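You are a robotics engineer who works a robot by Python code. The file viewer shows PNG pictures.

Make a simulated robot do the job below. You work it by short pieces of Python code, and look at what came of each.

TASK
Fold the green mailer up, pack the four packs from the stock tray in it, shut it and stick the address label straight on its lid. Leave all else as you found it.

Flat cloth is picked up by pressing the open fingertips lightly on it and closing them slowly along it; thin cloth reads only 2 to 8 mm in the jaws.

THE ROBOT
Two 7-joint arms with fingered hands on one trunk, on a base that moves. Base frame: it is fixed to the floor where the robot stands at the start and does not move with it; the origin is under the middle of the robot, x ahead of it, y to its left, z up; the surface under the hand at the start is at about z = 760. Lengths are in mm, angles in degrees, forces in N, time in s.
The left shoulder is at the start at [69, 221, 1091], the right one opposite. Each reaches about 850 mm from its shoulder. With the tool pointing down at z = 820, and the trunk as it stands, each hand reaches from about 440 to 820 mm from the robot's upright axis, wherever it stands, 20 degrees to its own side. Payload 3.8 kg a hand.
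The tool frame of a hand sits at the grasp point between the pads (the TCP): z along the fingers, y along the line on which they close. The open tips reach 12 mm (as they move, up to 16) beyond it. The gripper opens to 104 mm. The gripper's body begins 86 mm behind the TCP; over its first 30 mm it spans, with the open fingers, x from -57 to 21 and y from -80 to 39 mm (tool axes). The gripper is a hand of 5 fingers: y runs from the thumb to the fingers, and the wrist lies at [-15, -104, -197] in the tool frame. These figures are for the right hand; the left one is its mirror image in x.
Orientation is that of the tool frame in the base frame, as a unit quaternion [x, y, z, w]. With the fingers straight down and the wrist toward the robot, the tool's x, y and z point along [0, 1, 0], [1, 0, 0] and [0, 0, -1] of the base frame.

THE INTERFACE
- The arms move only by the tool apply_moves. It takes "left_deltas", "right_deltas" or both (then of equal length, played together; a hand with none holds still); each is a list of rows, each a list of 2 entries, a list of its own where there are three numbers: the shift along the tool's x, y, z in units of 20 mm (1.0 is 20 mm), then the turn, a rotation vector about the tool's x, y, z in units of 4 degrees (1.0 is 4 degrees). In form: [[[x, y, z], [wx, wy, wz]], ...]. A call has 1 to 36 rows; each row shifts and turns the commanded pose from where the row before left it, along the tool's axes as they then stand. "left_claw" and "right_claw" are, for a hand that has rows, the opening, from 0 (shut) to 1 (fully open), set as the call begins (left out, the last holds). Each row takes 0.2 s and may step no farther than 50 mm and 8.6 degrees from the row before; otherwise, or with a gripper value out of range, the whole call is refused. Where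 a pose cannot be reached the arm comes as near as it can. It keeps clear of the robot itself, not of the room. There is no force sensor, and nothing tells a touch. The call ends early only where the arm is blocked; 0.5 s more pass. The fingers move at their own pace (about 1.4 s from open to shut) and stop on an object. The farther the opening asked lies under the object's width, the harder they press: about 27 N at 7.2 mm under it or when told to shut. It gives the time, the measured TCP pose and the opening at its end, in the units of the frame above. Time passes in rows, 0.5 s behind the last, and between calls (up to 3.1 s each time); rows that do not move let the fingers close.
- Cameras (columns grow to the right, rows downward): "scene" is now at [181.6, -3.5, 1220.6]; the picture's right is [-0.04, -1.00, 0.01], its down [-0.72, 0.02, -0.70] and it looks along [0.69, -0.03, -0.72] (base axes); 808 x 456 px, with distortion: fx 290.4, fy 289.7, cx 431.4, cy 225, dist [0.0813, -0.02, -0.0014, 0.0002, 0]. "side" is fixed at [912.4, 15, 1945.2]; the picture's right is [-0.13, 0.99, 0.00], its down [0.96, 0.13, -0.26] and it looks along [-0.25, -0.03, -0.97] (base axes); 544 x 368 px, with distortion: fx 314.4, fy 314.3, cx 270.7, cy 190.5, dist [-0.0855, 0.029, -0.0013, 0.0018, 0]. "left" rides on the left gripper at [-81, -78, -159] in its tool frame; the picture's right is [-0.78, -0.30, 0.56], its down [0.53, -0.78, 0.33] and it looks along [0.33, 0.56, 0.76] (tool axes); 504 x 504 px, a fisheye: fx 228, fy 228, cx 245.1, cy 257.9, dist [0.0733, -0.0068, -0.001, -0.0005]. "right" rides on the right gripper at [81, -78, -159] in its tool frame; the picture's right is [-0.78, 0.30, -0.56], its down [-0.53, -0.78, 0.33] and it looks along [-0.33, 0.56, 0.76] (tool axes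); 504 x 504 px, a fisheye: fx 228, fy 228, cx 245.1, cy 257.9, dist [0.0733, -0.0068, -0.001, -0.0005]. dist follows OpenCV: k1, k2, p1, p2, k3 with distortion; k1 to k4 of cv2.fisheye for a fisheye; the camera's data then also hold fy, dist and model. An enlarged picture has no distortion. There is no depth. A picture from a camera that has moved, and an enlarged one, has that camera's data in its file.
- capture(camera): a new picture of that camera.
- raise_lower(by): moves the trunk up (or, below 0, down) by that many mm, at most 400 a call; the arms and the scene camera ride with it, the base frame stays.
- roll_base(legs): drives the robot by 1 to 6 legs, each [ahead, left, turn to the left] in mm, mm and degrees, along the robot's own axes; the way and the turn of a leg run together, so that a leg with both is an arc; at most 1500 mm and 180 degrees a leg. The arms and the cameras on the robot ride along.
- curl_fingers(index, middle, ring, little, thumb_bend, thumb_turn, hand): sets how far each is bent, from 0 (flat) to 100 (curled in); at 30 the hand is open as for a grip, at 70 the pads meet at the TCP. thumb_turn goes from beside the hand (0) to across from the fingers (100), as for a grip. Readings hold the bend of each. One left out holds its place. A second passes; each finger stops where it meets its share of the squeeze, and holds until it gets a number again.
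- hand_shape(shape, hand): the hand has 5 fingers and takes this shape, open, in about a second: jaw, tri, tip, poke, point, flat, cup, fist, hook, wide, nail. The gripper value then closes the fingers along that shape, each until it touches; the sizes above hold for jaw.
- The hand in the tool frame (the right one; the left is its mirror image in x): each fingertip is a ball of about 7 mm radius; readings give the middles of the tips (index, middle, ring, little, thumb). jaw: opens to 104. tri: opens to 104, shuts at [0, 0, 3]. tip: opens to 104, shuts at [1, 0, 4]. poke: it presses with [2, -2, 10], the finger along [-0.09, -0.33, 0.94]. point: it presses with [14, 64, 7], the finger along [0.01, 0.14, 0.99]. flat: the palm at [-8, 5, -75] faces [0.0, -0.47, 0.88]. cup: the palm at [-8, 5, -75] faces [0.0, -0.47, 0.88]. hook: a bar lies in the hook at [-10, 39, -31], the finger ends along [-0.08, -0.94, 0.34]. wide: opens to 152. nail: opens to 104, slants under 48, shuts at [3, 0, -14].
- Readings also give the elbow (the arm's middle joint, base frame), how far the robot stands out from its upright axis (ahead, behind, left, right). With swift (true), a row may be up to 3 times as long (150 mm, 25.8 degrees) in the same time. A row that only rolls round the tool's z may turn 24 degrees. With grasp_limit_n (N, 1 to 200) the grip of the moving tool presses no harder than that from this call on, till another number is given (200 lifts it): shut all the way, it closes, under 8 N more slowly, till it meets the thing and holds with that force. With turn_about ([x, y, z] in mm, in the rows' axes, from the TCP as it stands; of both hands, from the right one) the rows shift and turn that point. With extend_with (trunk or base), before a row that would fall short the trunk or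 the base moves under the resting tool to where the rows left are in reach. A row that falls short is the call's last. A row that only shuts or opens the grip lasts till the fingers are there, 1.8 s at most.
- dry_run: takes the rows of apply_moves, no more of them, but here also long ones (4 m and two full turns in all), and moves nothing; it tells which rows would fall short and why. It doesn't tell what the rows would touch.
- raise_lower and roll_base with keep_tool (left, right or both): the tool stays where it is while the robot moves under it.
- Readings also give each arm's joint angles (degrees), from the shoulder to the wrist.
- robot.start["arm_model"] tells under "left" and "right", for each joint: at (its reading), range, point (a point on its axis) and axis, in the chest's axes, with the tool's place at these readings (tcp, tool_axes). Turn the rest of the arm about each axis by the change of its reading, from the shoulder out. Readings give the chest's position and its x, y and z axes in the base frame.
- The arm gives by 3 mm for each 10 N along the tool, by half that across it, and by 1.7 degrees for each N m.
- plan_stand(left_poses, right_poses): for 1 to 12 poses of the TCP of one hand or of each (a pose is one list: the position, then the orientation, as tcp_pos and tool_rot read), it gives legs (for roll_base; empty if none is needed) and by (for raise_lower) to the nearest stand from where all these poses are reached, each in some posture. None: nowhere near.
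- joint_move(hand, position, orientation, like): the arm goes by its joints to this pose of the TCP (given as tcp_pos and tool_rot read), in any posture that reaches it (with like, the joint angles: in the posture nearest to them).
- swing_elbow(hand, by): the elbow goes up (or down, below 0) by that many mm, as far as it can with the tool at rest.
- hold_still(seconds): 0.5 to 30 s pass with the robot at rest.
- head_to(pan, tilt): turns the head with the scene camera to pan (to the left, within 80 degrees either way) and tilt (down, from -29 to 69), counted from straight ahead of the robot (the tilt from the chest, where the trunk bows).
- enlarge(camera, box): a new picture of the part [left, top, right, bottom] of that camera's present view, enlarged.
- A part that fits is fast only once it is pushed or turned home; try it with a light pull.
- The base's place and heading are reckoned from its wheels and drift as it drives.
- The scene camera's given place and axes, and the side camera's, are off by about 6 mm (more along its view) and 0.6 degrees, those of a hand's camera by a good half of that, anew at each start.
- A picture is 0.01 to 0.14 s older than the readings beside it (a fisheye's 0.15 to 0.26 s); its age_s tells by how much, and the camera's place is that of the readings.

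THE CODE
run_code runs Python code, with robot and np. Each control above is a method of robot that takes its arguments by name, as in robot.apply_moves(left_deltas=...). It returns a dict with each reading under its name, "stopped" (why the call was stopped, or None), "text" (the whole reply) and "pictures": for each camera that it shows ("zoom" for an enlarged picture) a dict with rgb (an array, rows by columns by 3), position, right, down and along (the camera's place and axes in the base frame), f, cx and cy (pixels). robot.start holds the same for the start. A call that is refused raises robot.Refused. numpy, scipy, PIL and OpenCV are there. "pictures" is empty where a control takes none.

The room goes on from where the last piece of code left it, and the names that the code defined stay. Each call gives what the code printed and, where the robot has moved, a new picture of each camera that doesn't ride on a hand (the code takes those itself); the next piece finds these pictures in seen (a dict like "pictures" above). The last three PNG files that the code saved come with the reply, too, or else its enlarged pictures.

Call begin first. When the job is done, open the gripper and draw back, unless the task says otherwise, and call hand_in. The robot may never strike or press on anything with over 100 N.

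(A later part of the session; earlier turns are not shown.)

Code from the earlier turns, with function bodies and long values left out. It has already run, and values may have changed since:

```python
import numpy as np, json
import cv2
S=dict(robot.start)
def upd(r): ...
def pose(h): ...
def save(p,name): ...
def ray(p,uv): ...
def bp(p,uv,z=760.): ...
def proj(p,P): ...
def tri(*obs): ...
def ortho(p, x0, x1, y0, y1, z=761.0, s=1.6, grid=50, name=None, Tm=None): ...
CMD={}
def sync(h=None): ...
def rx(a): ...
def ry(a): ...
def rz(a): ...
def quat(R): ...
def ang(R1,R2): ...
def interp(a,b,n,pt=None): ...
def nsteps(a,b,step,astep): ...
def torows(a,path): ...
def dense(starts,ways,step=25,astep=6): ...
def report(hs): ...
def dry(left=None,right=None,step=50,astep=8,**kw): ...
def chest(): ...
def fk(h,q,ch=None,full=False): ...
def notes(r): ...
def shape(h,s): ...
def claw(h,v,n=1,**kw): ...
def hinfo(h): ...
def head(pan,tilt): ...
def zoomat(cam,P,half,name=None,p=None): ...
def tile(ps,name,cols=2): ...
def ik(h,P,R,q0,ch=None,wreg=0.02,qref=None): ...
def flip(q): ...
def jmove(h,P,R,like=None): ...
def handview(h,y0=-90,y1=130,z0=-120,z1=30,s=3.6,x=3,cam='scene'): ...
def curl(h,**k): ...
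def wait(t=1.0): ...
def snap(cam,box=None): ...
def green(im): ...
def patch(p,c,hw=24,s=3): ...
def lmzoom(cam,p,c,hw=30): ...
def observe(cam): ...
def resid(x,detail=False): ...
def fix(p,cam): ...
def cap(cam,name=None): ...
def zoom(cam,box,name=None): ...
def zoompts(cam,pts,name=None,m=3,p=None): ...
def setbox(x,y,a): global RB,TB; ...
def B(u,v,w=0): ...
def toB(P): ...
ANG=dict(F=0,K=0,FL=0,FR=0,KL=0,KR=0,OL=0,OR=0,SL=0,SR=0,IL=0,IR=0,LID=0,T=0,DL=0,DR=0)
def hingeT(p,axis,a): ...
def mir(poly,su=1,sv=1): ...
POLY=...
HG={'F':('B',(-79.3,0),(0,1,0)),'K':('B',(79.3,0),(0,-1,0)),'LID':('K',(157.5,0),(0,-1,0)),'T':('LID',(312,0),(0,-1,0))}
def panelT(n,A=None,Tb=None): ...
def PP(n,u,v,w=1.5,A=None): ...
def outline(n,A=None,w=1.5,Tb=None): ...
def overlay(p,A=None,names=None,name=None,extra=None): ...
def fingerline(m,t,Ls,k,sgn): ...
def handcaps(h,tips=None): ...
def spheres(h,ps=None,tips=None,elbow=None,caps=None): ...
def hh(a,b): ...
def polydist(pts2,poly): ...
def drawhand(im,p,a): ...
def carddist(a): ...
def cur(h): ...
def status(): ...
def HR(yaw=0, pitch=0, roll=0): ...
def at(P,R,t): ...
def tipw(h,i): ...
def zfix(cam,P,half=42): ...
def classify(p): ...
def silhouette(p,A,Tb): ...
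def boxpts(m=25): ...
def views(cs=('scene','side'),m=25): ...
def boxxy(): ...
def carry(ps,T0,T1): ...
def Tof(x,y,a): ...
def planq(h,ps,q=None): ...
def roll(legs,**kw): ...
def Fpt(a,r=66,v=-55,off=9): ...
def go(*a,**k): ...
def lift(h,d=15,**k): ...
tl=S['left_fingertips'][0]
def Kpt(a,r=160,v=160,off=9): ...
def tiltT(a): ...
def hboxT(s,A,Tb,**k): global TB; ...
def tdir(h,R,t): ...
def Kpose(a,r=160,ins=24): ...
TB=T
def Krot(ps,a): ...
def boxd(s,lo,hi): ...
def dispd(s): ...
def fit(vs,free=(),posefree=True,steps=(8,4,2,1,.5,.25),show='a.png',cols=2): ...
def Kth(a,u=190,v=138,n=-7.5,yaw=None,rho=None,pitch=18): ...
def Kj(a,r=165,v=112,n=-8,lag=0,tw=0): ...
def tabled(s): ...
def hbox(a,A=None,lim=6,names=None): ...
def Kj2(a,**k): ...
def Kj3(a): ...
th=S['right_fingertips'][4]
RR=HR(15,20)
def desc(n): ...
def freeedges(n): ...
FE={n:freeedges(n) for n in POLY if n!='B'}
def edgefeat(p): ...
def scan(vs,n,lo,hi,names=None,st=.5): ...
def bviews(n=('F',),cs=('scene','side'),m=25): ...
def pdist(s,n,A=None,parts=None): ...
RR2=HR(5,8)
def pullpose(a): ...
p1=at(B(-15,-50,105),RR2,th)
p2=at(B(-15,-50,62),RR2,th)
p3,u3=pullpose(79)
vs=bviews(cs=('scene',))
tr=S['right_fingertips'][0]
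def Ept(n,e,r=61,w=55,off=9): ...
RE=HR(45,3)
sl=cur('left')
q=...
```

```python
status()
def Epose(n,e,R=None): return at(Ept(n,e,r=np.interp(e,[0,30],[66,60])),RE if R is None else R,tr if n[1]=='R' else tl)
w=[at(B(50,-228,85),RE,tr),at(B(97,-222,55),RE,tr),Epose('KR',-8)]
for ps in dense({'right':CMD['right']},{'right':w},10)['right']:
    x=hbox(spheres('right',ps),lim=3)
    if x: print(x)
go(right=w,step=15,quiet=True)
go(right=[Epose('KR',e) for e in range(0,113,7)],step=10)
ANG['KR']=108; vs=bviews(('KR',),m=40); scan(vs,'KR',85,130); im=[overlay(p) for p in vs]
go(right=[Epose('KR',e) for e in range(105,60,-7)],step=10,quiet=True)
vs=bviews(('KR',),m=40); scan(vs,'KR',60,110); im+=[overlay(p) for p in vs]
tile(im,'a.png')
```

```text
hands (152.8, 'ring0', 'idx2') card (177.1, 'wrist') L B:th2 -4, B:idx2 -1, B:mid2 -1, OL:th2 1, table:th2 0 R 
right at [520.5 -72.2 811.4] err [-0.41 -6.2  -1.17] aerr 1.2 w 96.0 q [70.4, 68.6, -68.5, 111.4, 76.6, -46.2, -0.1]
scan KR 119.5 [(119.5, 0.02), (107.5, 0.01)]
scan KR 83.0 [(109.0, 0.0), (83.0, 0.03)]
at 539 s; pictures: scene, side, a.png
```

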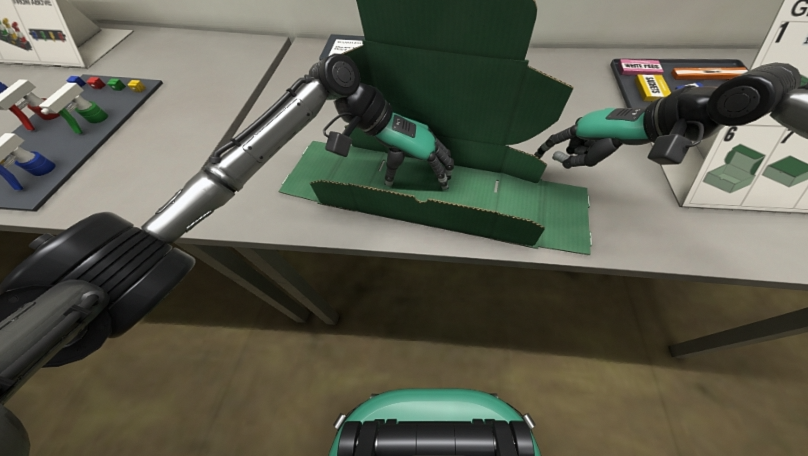

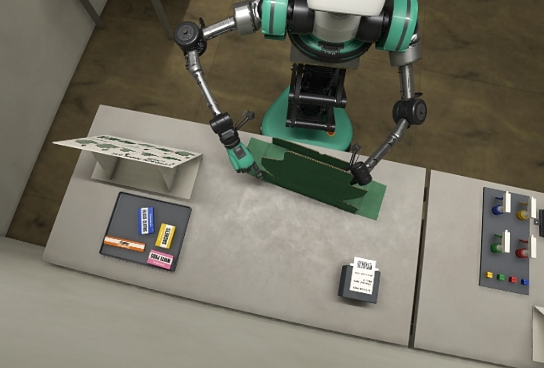

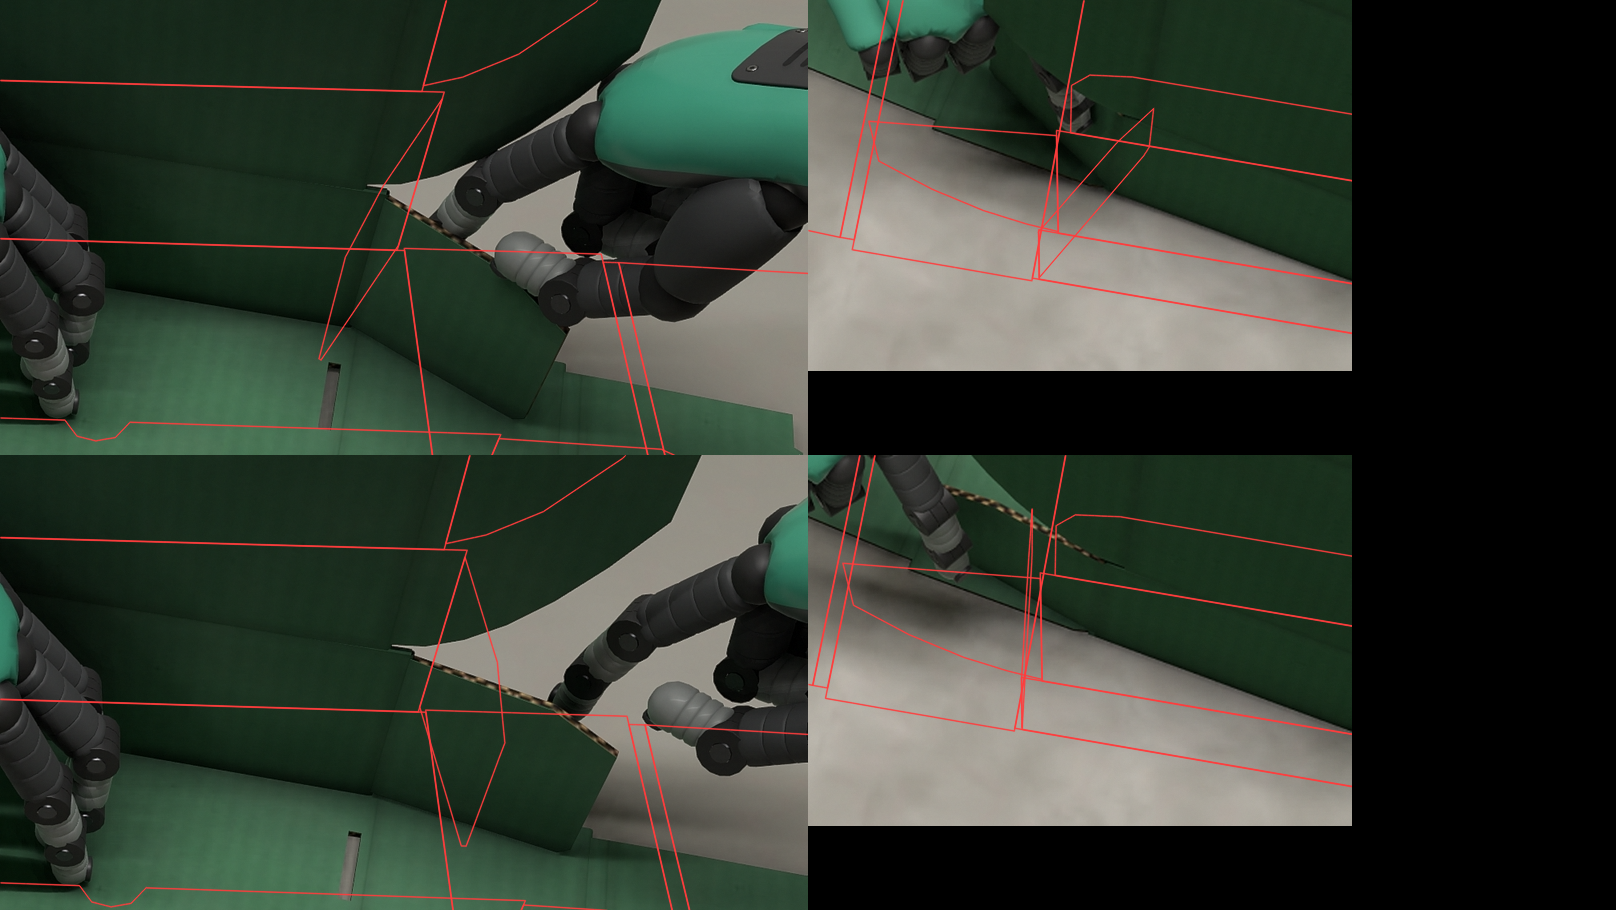

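```python
p,R=CMD['right']
go(right=[(p+[12,-25,0],R),(p+[0,-75,10],R),(p+[-90,-90,70],R)],step=15,quiet=True)
setbox(535,95,-13); ANG.update(K=97,KR=20,LID=0); vs=views(m=50); fit(vs,['K','LID','KR','F','DL','DR']); status(); report(['left'])
```

```text
fit {'x': 525.0, 'y': 133.5, 'a': -13.8, 'K': 94.2, 'LID': 1.0, 'KR': 13.5, 'F': 91.5, 'DL': 26.5, 'DR': 2.0} 8390
hands (268.0, 'mid0', 'idx2') card (122.8, 'lit0') L B:th2 -2, B:idx2 0, B:mid2 1, DL:wrist 5, table:th2 2 R 
left at [537.5 161.6 773.3] err [-0.54 -0.35  9.3 ] aerr 0.8 w 90.2 q [62.1, 23.8, -49.3, 78.1, 81.1, -77.7, -56.4]
at 543 s; pictures: scene, side, a.png
```

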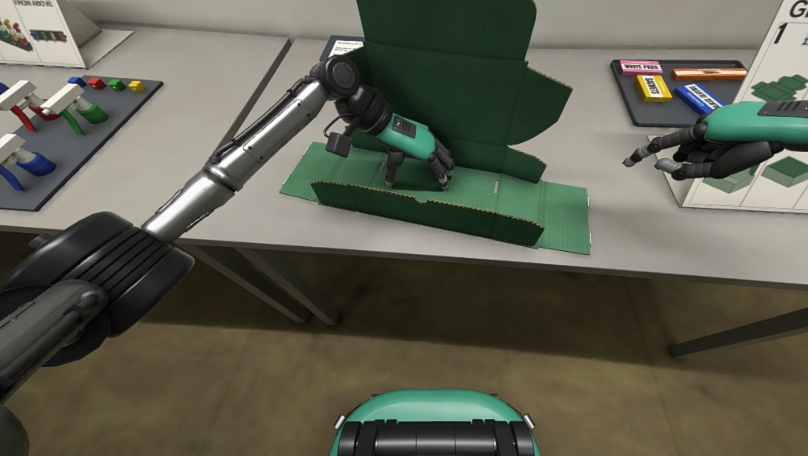

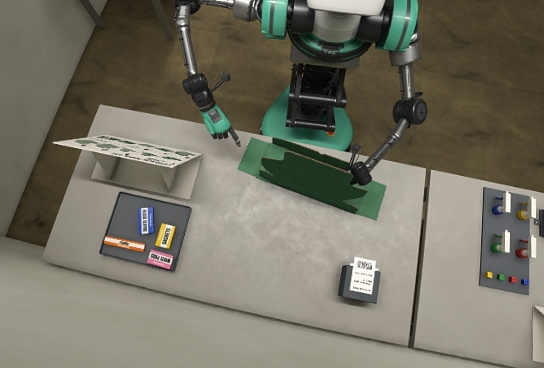

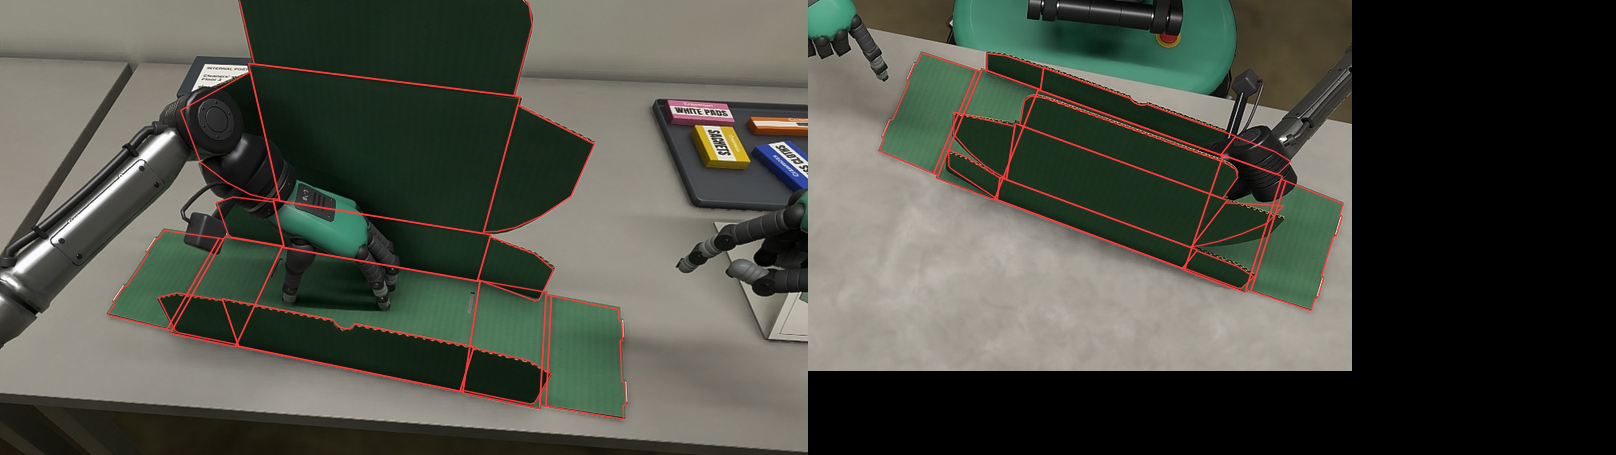

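```python
ANG.update(DL=16,DR=0,LID=0.5)
p,R=CMD['left']
w=[(p+[-3,0,20],R),(p+[-15,15,100],R),(B(-79.3,55,125),HR(0,0))]
claw('left',0.9)
for ps in dense({'left':CMD['left']},{'left':w},10)['left'][2:]:
    s=spheres('left',ps); x=hbox(s,lim=3)
    if x or hh(s,cur('right'))[0]<30: print(x,hh(s,cur('right')))
go(left=w); claw('left',0.35); wait(.5)
go(left=(B(-78,55,58),HR(0,0)),step=10)
claw('left',0.0,grasp_limit_n=15); wait(.5); hinfo('left')
T0=TB.copy(); l0=CMD['left']; T1=Tof(555,235,-4)
dry(left=[carry(l0,T0,T1)])
go(left=carry(l0,T0,T1),step=8,astep=1.5)
setbox(555,235,-4); fit(views(m=40),['K','LID'])
```

```text
left at [458.4 204.2 886. ] err [-2.65 -1.57  0.  ] aerr 0.2 w 94.6 q [56.9, 37.7, -46.1, 129.4, 37.3, -96.9, 48.6]
left at [460.9 205.8 819.7] err [-1.41  0.34  0.7 ] aerr 0.2 w 34.9 q [50.3, 40.8, -51.3, 127.6, 30.2, -87.2, 49.3]
left jaw w 0.0 bend [70.0, 70.0, 71.0, 72.0, 70.0, 100.0] tips [[-5.3, 6.4, 3.9], [12.2, 5.6, 4.1], [27.2, 3.2, 0.8], [41.8, 1.9, -13.2], [-1.0, -7.2, 3.3]]
every row is in reach
left fingertips at the last pose, as now bent (base frame): [[485.0, 290.0, 816.0], [486.0, 307.0, 816.0], [485.0, 322.0, 819.0], [485.0, 337.0, 833.0], [473.0, 295.0, 817.0]]
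left at [479.9 294.8 818.9] err [-1.13 -0.51 -0.1 ] aerr 0.2 w 0.0 q [45.1, 52.6, -42.4, 127.8, 34.4, -82.9, 51.1]
fit {'x': 560.5, 'y': 243.8, 'a': 3.2, 'K': 94.2, 'LID': 0.6} 8452
at 556 s; pictures: scene, side, a.png
```

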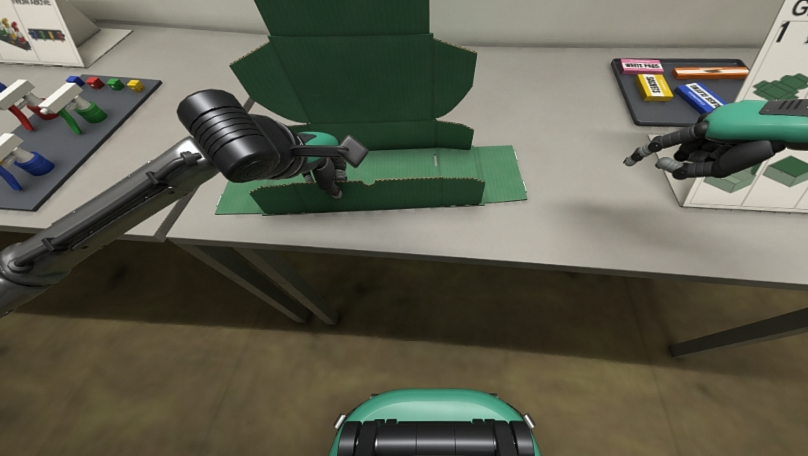

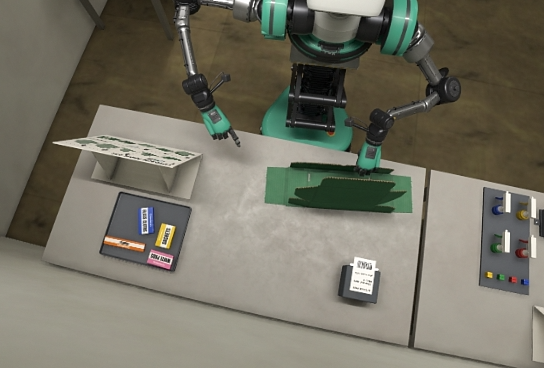

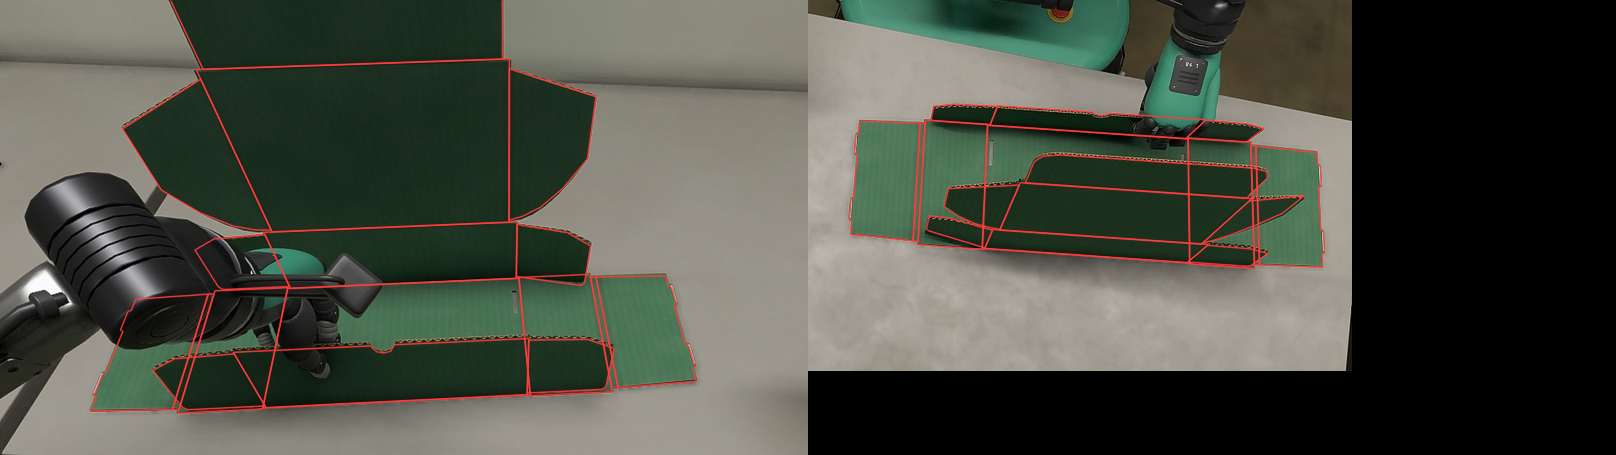

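```python
T0=TB.copy(); l0=CMD['left']; T1=Tof(558,238,-2)
go(left=carry(l0,T0,T1),step=8,astep=1.5,quiet=True)
claw('left',0.4,grasp_limit_n=200); wait(.5); lift('left',90)
setbox(558,238,-2); fit(views(('side',),m=40),[],show=None)
go(left=(B(-60,200,190),HR(-30,0)),right=(B(-90,-290,150),HR(30,5)),quiet=True)
roll([[25,105,0]])
fit(views(('scene',),m=30),[],show=None); fit(views(('side',),m=30),[],show=None)
fit(views(m=30),['K','LID','DL','DR','KR','KL','F'])
```

```text
fit {'x': 562.5, 'y': 245.5, 'a': 3.5} 6304
None [] [15.1, 235.9, 0.1] [46.9, 234.4, 1097.7]
fit {'x': 563.2, 'y': 245.8, 'a': 3.4} 3583
fit {'x': 562.8, 'y': 245.2, 'a': 3.4} 5235
fit {'x': 562.8, 'y': 245.8, 'a': 3.3, 'K': 94.5, 'LID': 0.5, 'DL': 15.0, 'DR': -2.0, 'KR': 13.0, 'KL': 0.8, 'F': 94.0} 8479
at 566 s; pictures: scene, side, a.png
```

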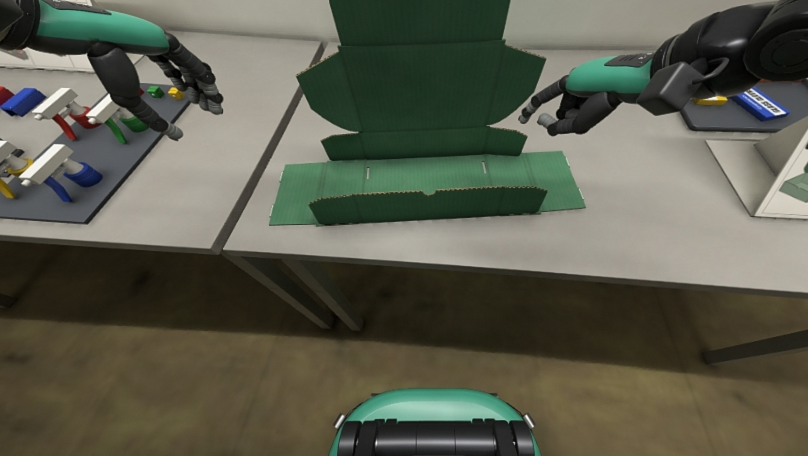

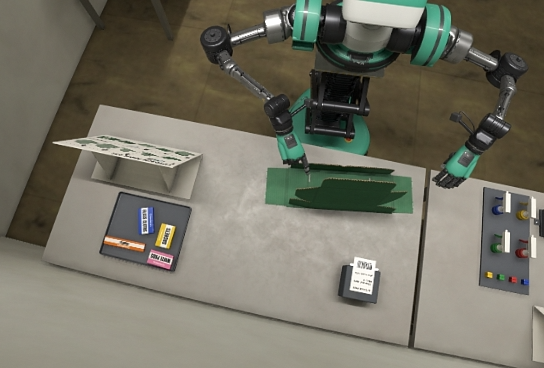

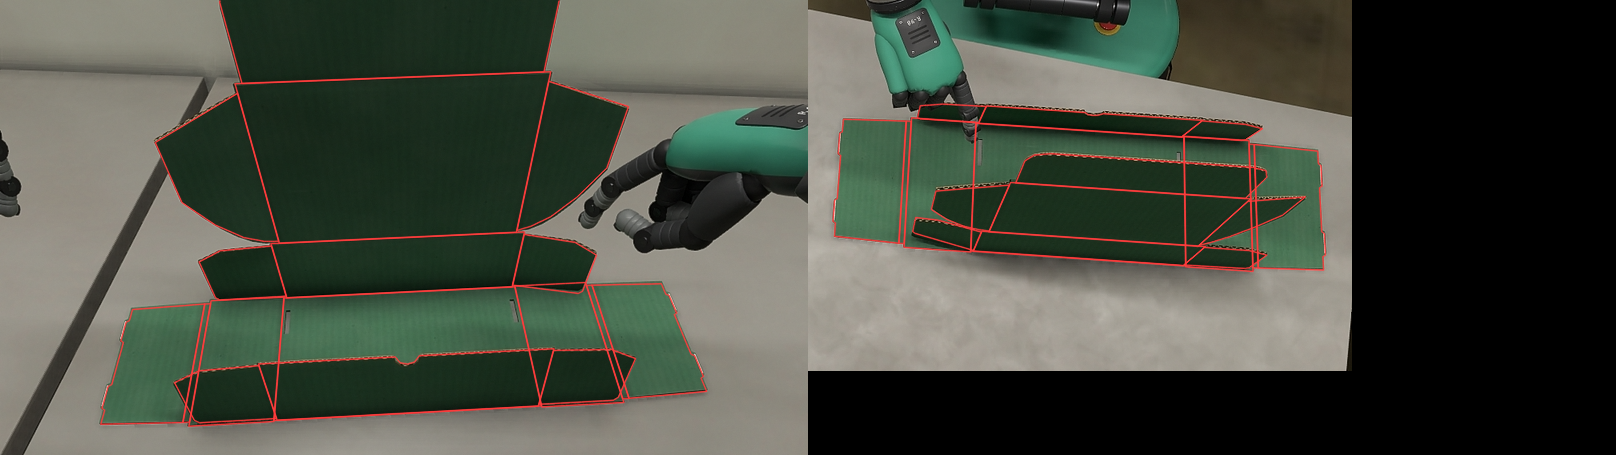

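```python
shape('right','jaw'); claw('right',1.0); claw('left',0.2); wait(2.5); hinfo('left'); hinfo('right')
tm=S['left_fingertips'][1]
def nbd(s): return boxd(s,[420,745,760],[900,1200,880])
ANG.update(DR=0,KL=0)
vs=bviews(('F',),cs=('scene',)); scan(vs,'F',80,105)
q=None
for tw in(0,15,30,40,50):
    ps=Kj(88,r=175,v=108,n=-8,tw=tw); q,el,e=planq('left',ps,q); s=spheres('left',ps,elbow=el)
    ok=[d for d in range(-45,40,2) if pdist(s,'DL',dict(ANG,K=88,LID=0,DL=d))>-0.7]
    print(tw,q,round(e,1),ok[:1],ok[-1:],round(pdist(s,'LID',dict(ANG,K=88,LID=0)),1),nbd(s),dispd(s))
```

```text
left jaw w 21.5 bend [63.0, 62.0, 62.0, 62.0, 62.0, 100.0] tips [[-6.0, 16.9, 3.9], [10.6, 17.8, 4.3], [28.0, 19.2, -0.2], [42.4, 20.4, -12.0], [0.0, -18.0, 2.8]]
right jaw w 95.1 bend [31.0, 30.0, 30.0, 30.0, 35.0, 97.0] tips [[6.4, 57.5, 2.5], [-11.0, 57.8, 4.0], [-27.0, 59.0, -0.3], [-43.2, 57.1, -19.0], [0.3, -60.8, 0.8]]
scan F 94.5 [(94.5, 0.43)]
0 [ 33.15  35.2  -14.71  93.78 106.98 -38.16  28.35] 0.0 [5] [19] -0.1 (133.3, 'fore') (154.3, 'ring0')
15 [ 44.1   30.38 -14.88  76.14 116.11 -60.03  16.74] 0.0 [-19] [3] 0.0 (122.3, 'fore') (144.5, 'lit0')
30 [ 59.48  24.53 -18.32  51.36 118.99 -81.67   7.41] 0.1 [-37] [-13] 0.2 (120.4, 'wrist') (133.5, 'lit0')
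40 [ 79.2   16.19 -22.49  15.49 115.94 -99.24  -6.31] 0.7 [-45] [-23] 0.4 (120.2, 'wrist') (124.9, 'lit0')
50 [  82.39   14.77  -24.7    10.97  115.32 -104.78   -7.82] 21.6 [-45] [-33] 0.5 (126.9, 'wrist') (112.9, 'lit0')
at 571 s; pictures: scene, side, 848_zoom.png
```

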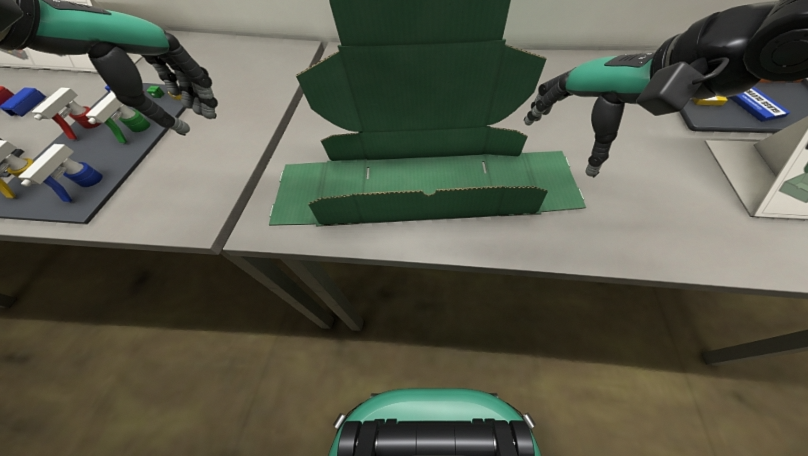

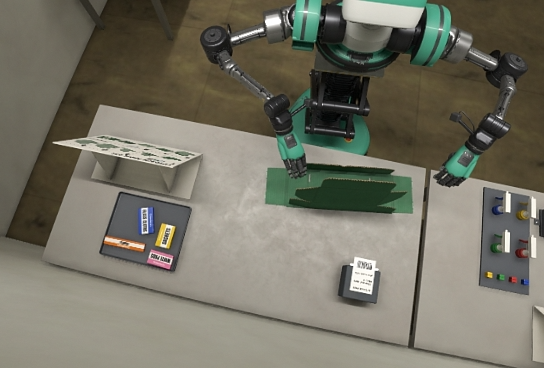

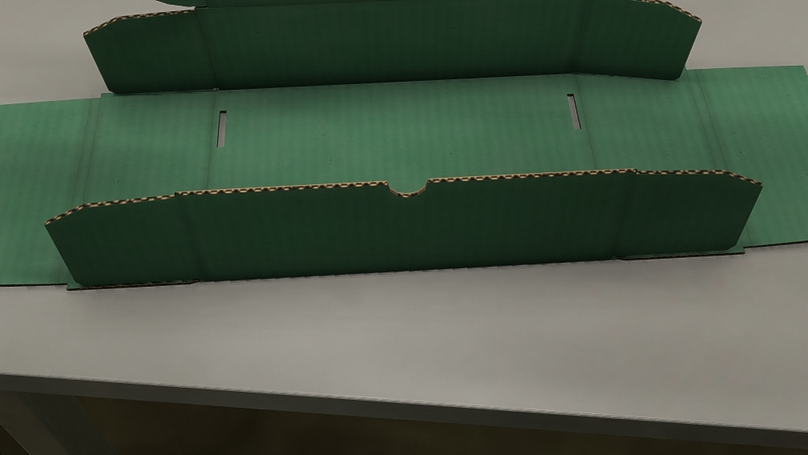

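```python
def check(h,w,A=None,lim=3,step=10,other=True,skip=0):
    o=cur('left' if h=='right' else 'right'); caps=handcaps(h); last=None; q=None
    path=dense({h:CMD[h]},{h:w if isinstance(w,list) else [w]},step)[h]; mn=1e3; mc=1e3
    for i,ps in enumerate(path):
        if i%4==0 or i==len(path)-1: q,el,e=planq(h,ps,q)
        s=spheres(h,ps,caps=caps,elbow=el); x=hbox(s,A,lim=lim); mn=min(mn,hh(s,o)[0]); mc=min(mc,carddist(s)[0],dispd(s)[0],nbd(s)[0])
        if x and x!=last and i>=skip: print('  ',i,'/',len(path),x)
        last=x
    print('check',h,'hands',mn,'room',mc,'ikerr',round(e,1))
claw('right',0.8); claw('left',0.5); wait(.7)
RH=HR(3,0.8)
w=[(B(-40,-100,130),RH),(B(-8,10,105),RH),(B(-5,10,22),RH)]; check('right',w)
go(right=w,quiet=True); go(right=(B(-5,10,5),RH),step=4)
def Ktcp(a,r=175,v=108,n=0,tw=0):
    ps=Kj(a,r=r,v=v,n=n,tw=tw); P=ps[0]+ps[1]@np.array(tm); return at(P,ps[1],[tm[0],0,tm[2]])
w=[Ktcp(94.5,v=235,n=15),Ktcp(94.5,v=170,n=10),Ktcp(94.5,n=2)]; check('left',w)
```

```text
check right hands 136.8 room 200.2 ikerr 0.0
right at [558.2 257.6 773.5] err [1.02 2.16 7.5 ] aerr 0.1 w 82.8 q [75.8, 23.8, -80.9, 100.3, 30.7, -78.3, 70.7]
   29 / 30 DL:th0 1
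check left hands 89.2 room 39.5 ikerr 0.0
at 581 s; pictures: scene, side
```

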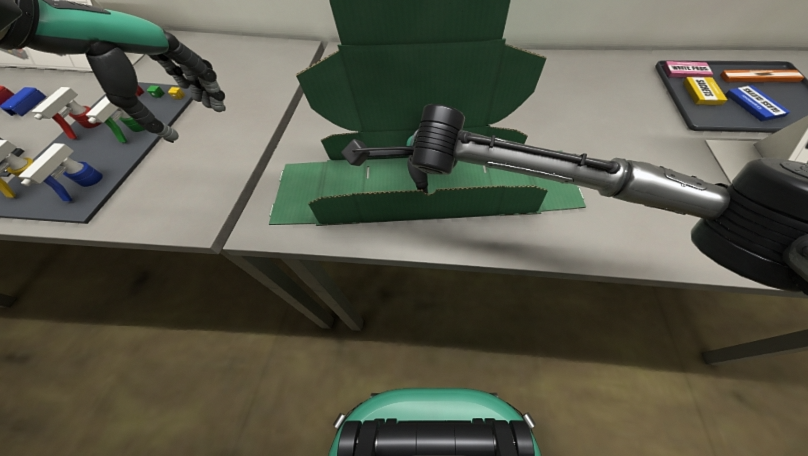

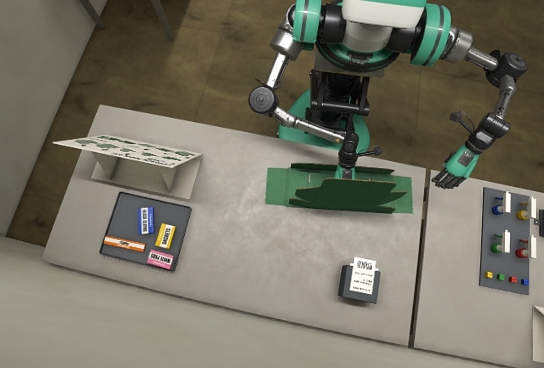

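```python
go(left=w,step=20)
go(left=Ktcp(93,n=0),quiet=True); claw('left',0.2); wait(.5); tm=S['left_fingertips'][1]
go(left=[Kj(92,r=175,v=108,n=-9,tw=10),Kj(89,r=175,v=108,n=-8,tw=22),Kj(86,r=175,v=108,n=-8,tw=33)],step=8,astep=4)
wait(3)
ANG.update(K=86,DL=-15); fit(views(m=30),['K','LID','DL']); hinfo('left')
```

```text
left at [618.4 360.7 949.2] err [-1.99 -0.87  1.71] aerr 0.0 w 51.2 q [31.4, 39.5, -18.0, 96.0, 119.6, -32.6, 14.4]
left at [644.2 370.9 947.8] err [-0.32 -0.31  0.22] aerr 0.2 w 21.5 q [66.9, 24.6, -27.6, 40.8, 125.8, -84.9, 4.4]
fit {'x': 562.8, 'y': 245.8, 'a': 3.4, 'K': 85.5, 'LID': 0.2, 'DL': -9.8} 7105
left jaw w 18.9 bend [63.0, 64.0, 66.0, 68.0, 62.0, 100.0] tips [[-6.3, 16.0, 3.8], [10.7, 15.0, 4.4], [27.0, 13.2, -0.1], [43.4, 12.5, -12.3], [0.3, -17.3, 1.8]]
at 595 s; pictures: scene, side, a.png
```

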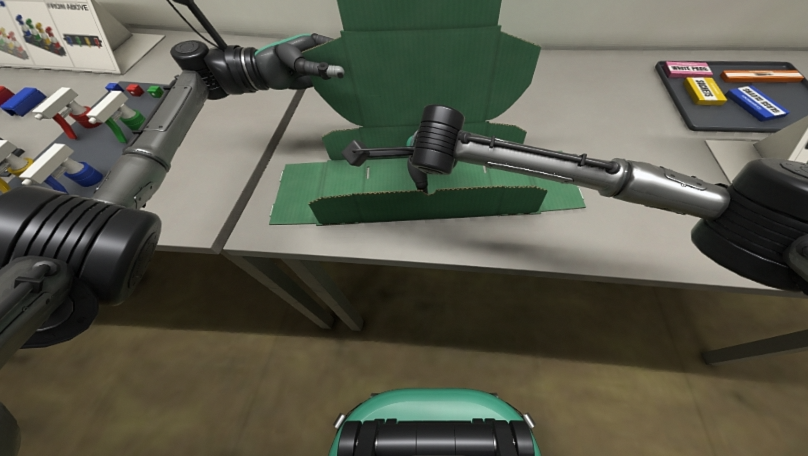

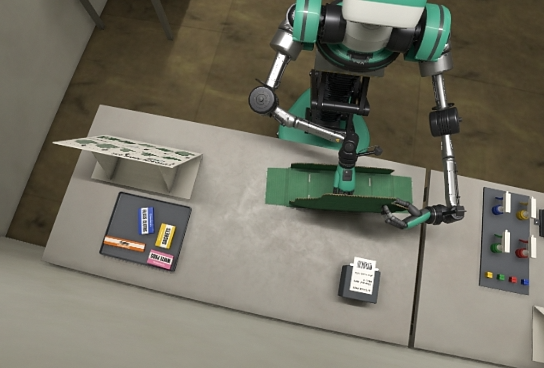

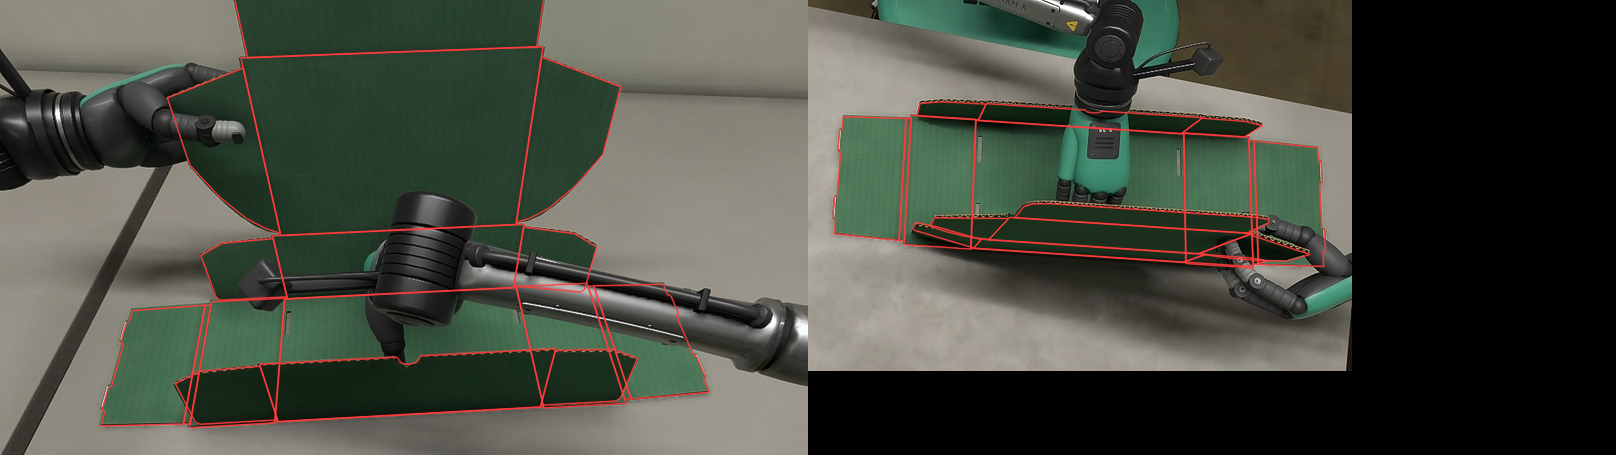

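```python
claw('left',0.07); wait(3)
fit(views(m=30),['K','LID','DL'],show=None)
claw('left',0.2); wait(.3)
go(left=[Kj(84,r=175,v=108,n=-8,tw=14),Kj(73,r=175,v=108,n=-8,tw=8)],step=8,astep=4); wait(3)
ANG.update(K=80,DL=0); fit(views(m=30),['K','LID','DL'],show=None)
go(left=[Kj(84,r=175,v=108,n=-8,tw=8)],step=8,quiet=True); claw('left',0.5); wait(.5)
ANG.update(K=88,DL=0); fit(views(m=30),['K','LID','DL'])
```

```text
fit {'x': 562.5, 'y': 246.2, 'a': 3.4, 'K': 87.4, 'LID': -1.0, 'DL': -17.2} 7251
Traceback (most recent call last):
  File "code83", line 4, in <module>
    claw('left',0.2); wait(.3)
                      ~~~~^^^^
  File "code13", line 2, in wait
    def wait(t=1.0): upd(robot.hold_still(seconds=t))
                         ~~~~~~~~~~~~~~~~^^^^^^^^^^^
Refused: 0.3 is not a number from 0.5 to 30
at 600 s; pictures: scene, side, 870_zoom.png, 872_zoom.png
```

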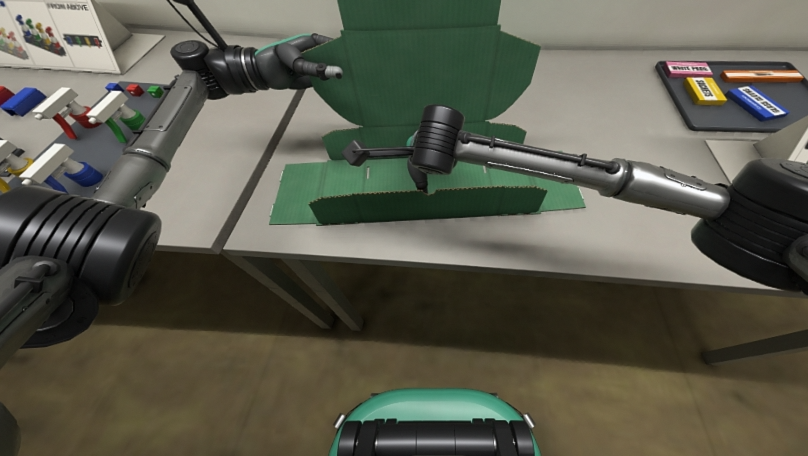

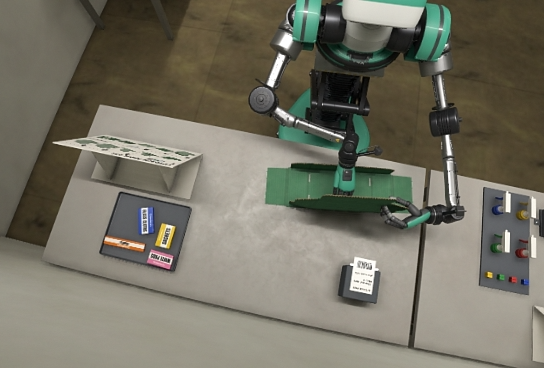

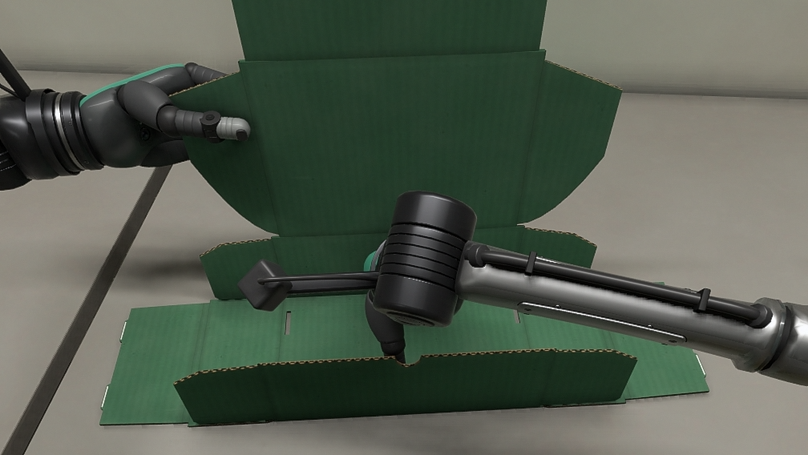

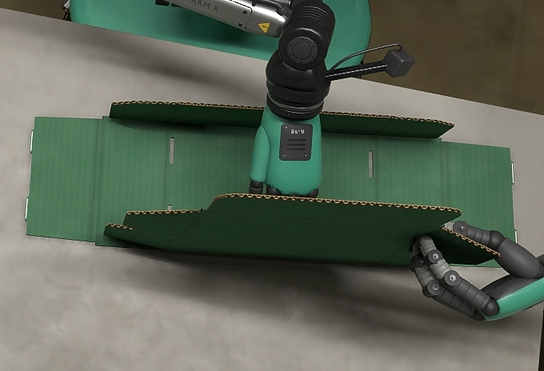

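```python
def wait(t=1.0): upd(robot.hold_still(seconds=max(.5,t)))
go(left=[Kj(84,r=175,v=108,n=-8,tw=14),Kj(73,r=175,v=108,n=-8,tw=8)],step=8,astep=4); wait(3)
ANG.update(K=80,DL=0); fit(views(m=30),['K','LID','DL'],show=None)
go(left=[Kj(84,r=175,v=108,n=-8,tw=8)],step=8,quiet=True); claw('left',0.5); wait(.5)
ANG.update(K=88,DL=0); fit(views(m=30),['K','LID','DL'])
```

```text
left at [681.  366.9 939.9] err [-0.93 -0.51 -1.98] aerr 0.1 w 22.1 q [53.7, 36.1, -30.4, 71.3, 118.3, -49.6, 33.0]
fit {'x': 562.8, 'y': 246.0, 'a': 3.4, 'K': 77.6, 'LID': -0.1, 'DL': -4.0} 8187
fit {'x': 562.5, 'y': 246.2, 'a': 3.4, 'K': 85.8, 'LID': -0.3, 'DL': -3.5} 7046
at 609 s; pictures: scene, side, a.png
```

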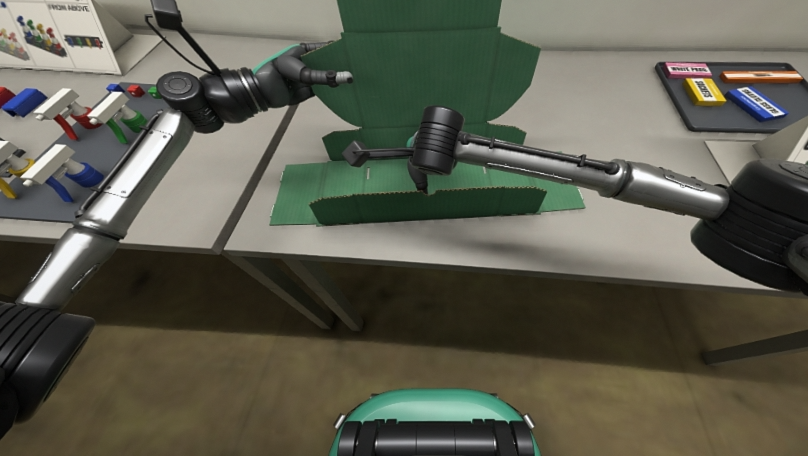

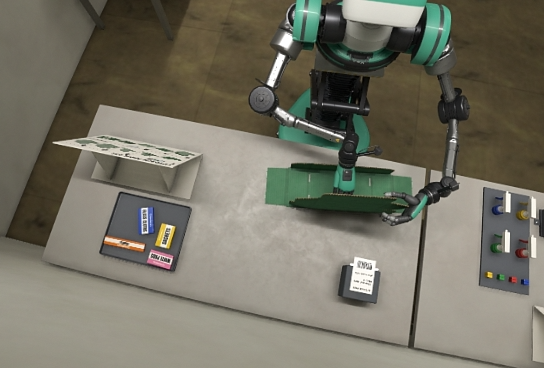

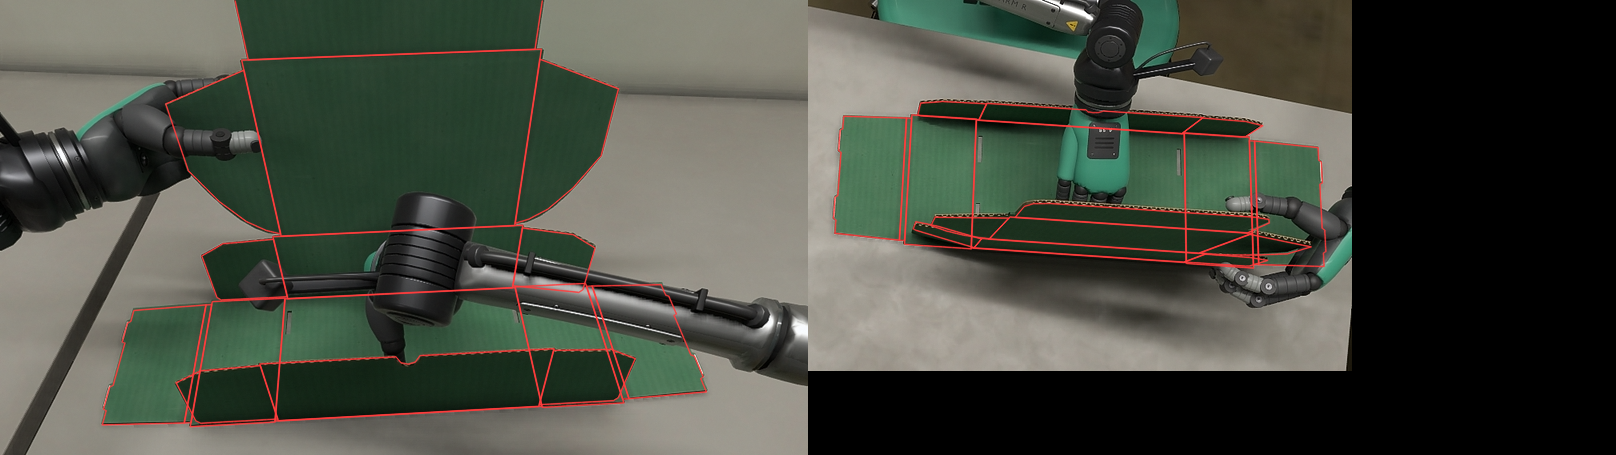

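```python
p,R=CMD['left']
go(left=[(p+RB@[0,100,0],R),(B(0,290,170),HR(-60,5))],step=20,astep=7)
shape('left','point')
lift('right',14); claw('right',1.0); wait(2); hinfo('left'); hinfo('right'); tl=S['left_fingertips'][0]
RH=HR(0,0.8)
go(right=(B(8.5,25,20),RH),step=8,quiet=True); go(right=(B(8.5,25,4),RH),step=4)
print(hbox(cur('right'),dict(ANG,K=90),lim=4))
def Epose(n,e):
    sv=1 if n[1]=='L' else -1; R=HR(-sv*(65 if n[0]=='K' else np.interp(e,[0,120],[45,65])),3)
    return at(Ept(n,e,r=np.interp(e,[0,30],[65,61]),w=44),R,tl if sv>0 else tr)
sr=cur('right'); q=None
for n in('KL','FL'):
  for e in(-8,0,20,45,70,90,110,125):
    ps=Epose(n,e); q,el,er=planq('left',ps,q); s=spheres('left',ps,elbow=el); A=dict(ANG,K=90,F=90); A[n]=max(e,0)
    if n=='FL': A['KL']=90
    print(n,e,round(er,1),hbox(s,A,lim=5),hh(s,sr),hbox(sr,A,names=[n]))
```

```text
left at [543.8 536.3 931.2] err [-1.63  0.55  0.2 ] aerr 0.4 w 49.2 q [51.7, 66.3, -23.1, 99.3, 98.9, -76.7, -36.1]
left point w 0.0 bend [29.0, 100.0, 100.0, 100.0, 99.0, 87.0] tips [[-14.7, 62.9, -0.3], [9.9, -7.6, -56.7], [24.8, -8.5, -62.6], [36.9, -10.6, -66.8], [-17.8, 30.7, -27.1]]
right jaw w 97.4 bend [31.0, 30.0, 30.0, 30.0, 34.0, 97.0] tips [[6.3, 57.4, 2.9], [-11.8, 60.4, 4.0], [-26.7, 58.9, 1.3], [-43.2, 57.0, -18.7], [0.1, -59.1, 1.7]]
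right at [569.5 273.  772.3] err [-0.01  1.29  7.3 ] aerr 0.8 w 97.0 q [75.3, 19.2, -80.7, 95.4, 28.3, -79.5, 72.8]
B:th2 -3, B:mid2 -0, B:idx2 -0, K:mid2 2, K:mid1 3, K:ring2 3, table:th2 1
KL -8 0.0  (134.8, 'cam', 'cam') table:th2 1
KL 0 0.0 KL:idx1 -1, KL:idx2 -0 (134.1, 'cam', 'cam') table:th2 1
KL 20 0.0 KL:idx2 0, KL:idx1 0 (126.2, 'cam', 'cam') table:th2 1
KL 45 0.0 KL:idx2 0, KL:idx1 2 (111.9, 'cam', 'cam') table:th2 1
KL 70 0.0 KL:idx2 0, KL:idx1 3 (92.4, 'cam', 'cam') table:th2 1
KL 90 0.0 KL:idx2 0, KL:idx1 4 (73.1, 'cam', 'cam') table:th2 1
KL 110 0.0 KL:idx2 0, KL:idx1 4 (52.0, 'cam', 'cam') table:th2 1
KL 125 0.0 KL:idx2 0, KL:idx1 3 (36.3, 'cam', 'cam') table:th2 1
FL -8 0.1  (85.3, 'palm', 'cam') table:th2 1
FL 0 0.0 FL:idx2 0, FL:idx1 1 (84.9, 'palm', 'cam') table:th2 1
FL 20 0.0 FL:idx2 0, FL:idx1 2 (80.4, 'palm', 'cam') table:th2 1
FL 45 0.0 FL:idx2 0, FL:idx1 3 (71.5, 'palm', 'cam') table:th2 1
FL 70 0.0 FL:idx2 0, FL:idx1 4 (60.5, 'palm', 'cam') table:th2 1
FL 90 0.0 FL:idx2 0, FL:idx1 4 (49.9, 'palm', 'cam') table:th2 1
FL 110 0.0 FL:idx2 0, FL:idx1 3 (38.4, 'palm', 'cam') table:th2 1
FL 125 0.0 FL:idx2 0, FL:idx1 3 (28.8, 'palm', 'cam') table:th2 1
at 625 s; pictures: scene, side
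```

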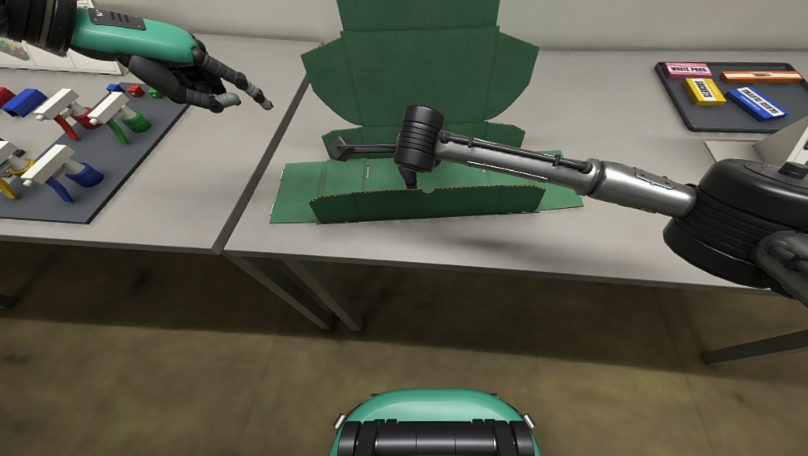

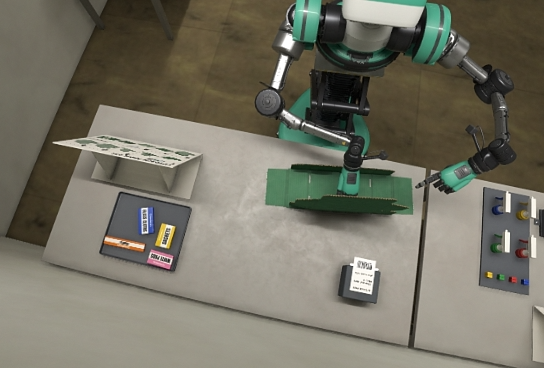

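```python
lift('right',12); go(right=(B(11.5,25,16),RH),quiet=True); go(right=(B(11.5,25,4),RH),step=4)
RE=Epose('KL',0)[1]
w=[at(B(70,235,90),RE,tl),at(B(98,222,44),RE,tl),Epose('KL',-8)]; check('left',w)
go(left=w,step=15,quiet=True)
go(left=[Epose('KL',e) for e in range(0,46,5)],step=10); print(S['left_fingertips'][0])
ANG.update(KL=42,K=89); fit(views(m=30),['K','LID','KL']); report(['right'])
```

```text
right at [572.6 274.2 772.2] err [0.09 2.32 7.2 ] aerr 1.0 w 102.1 q [76.0, 19.0, -81.3, 94.7, 28.8, -78.9, 73.1]
check left hands 119.7 room 98.8 ikerr 0.0
left at [576.7 482.6 802.8] err [-1.19 -0.59  1.39] aerr 0.2 w 96.0 q [49.4, 52.6, -33.3, 90.1, 88.0, -69.5, -44.5]
[-14.2, 61.6, -0.7]
fit {'x': 568.8, 'y': 247.8, 'a': 3.5, 'K': 86.8, 'LID': 1.6, 'KL': 42.0} 7084
right at [571.  274.6 773.1] err [-1.51  2.72  8.1 ] aerr 1.0 w 97.4 q [76.0, 19.0, -81.4, 94.7, 28.8, -78.9, 73.0]
at 636 s; pictures: scene, side, a.png
```

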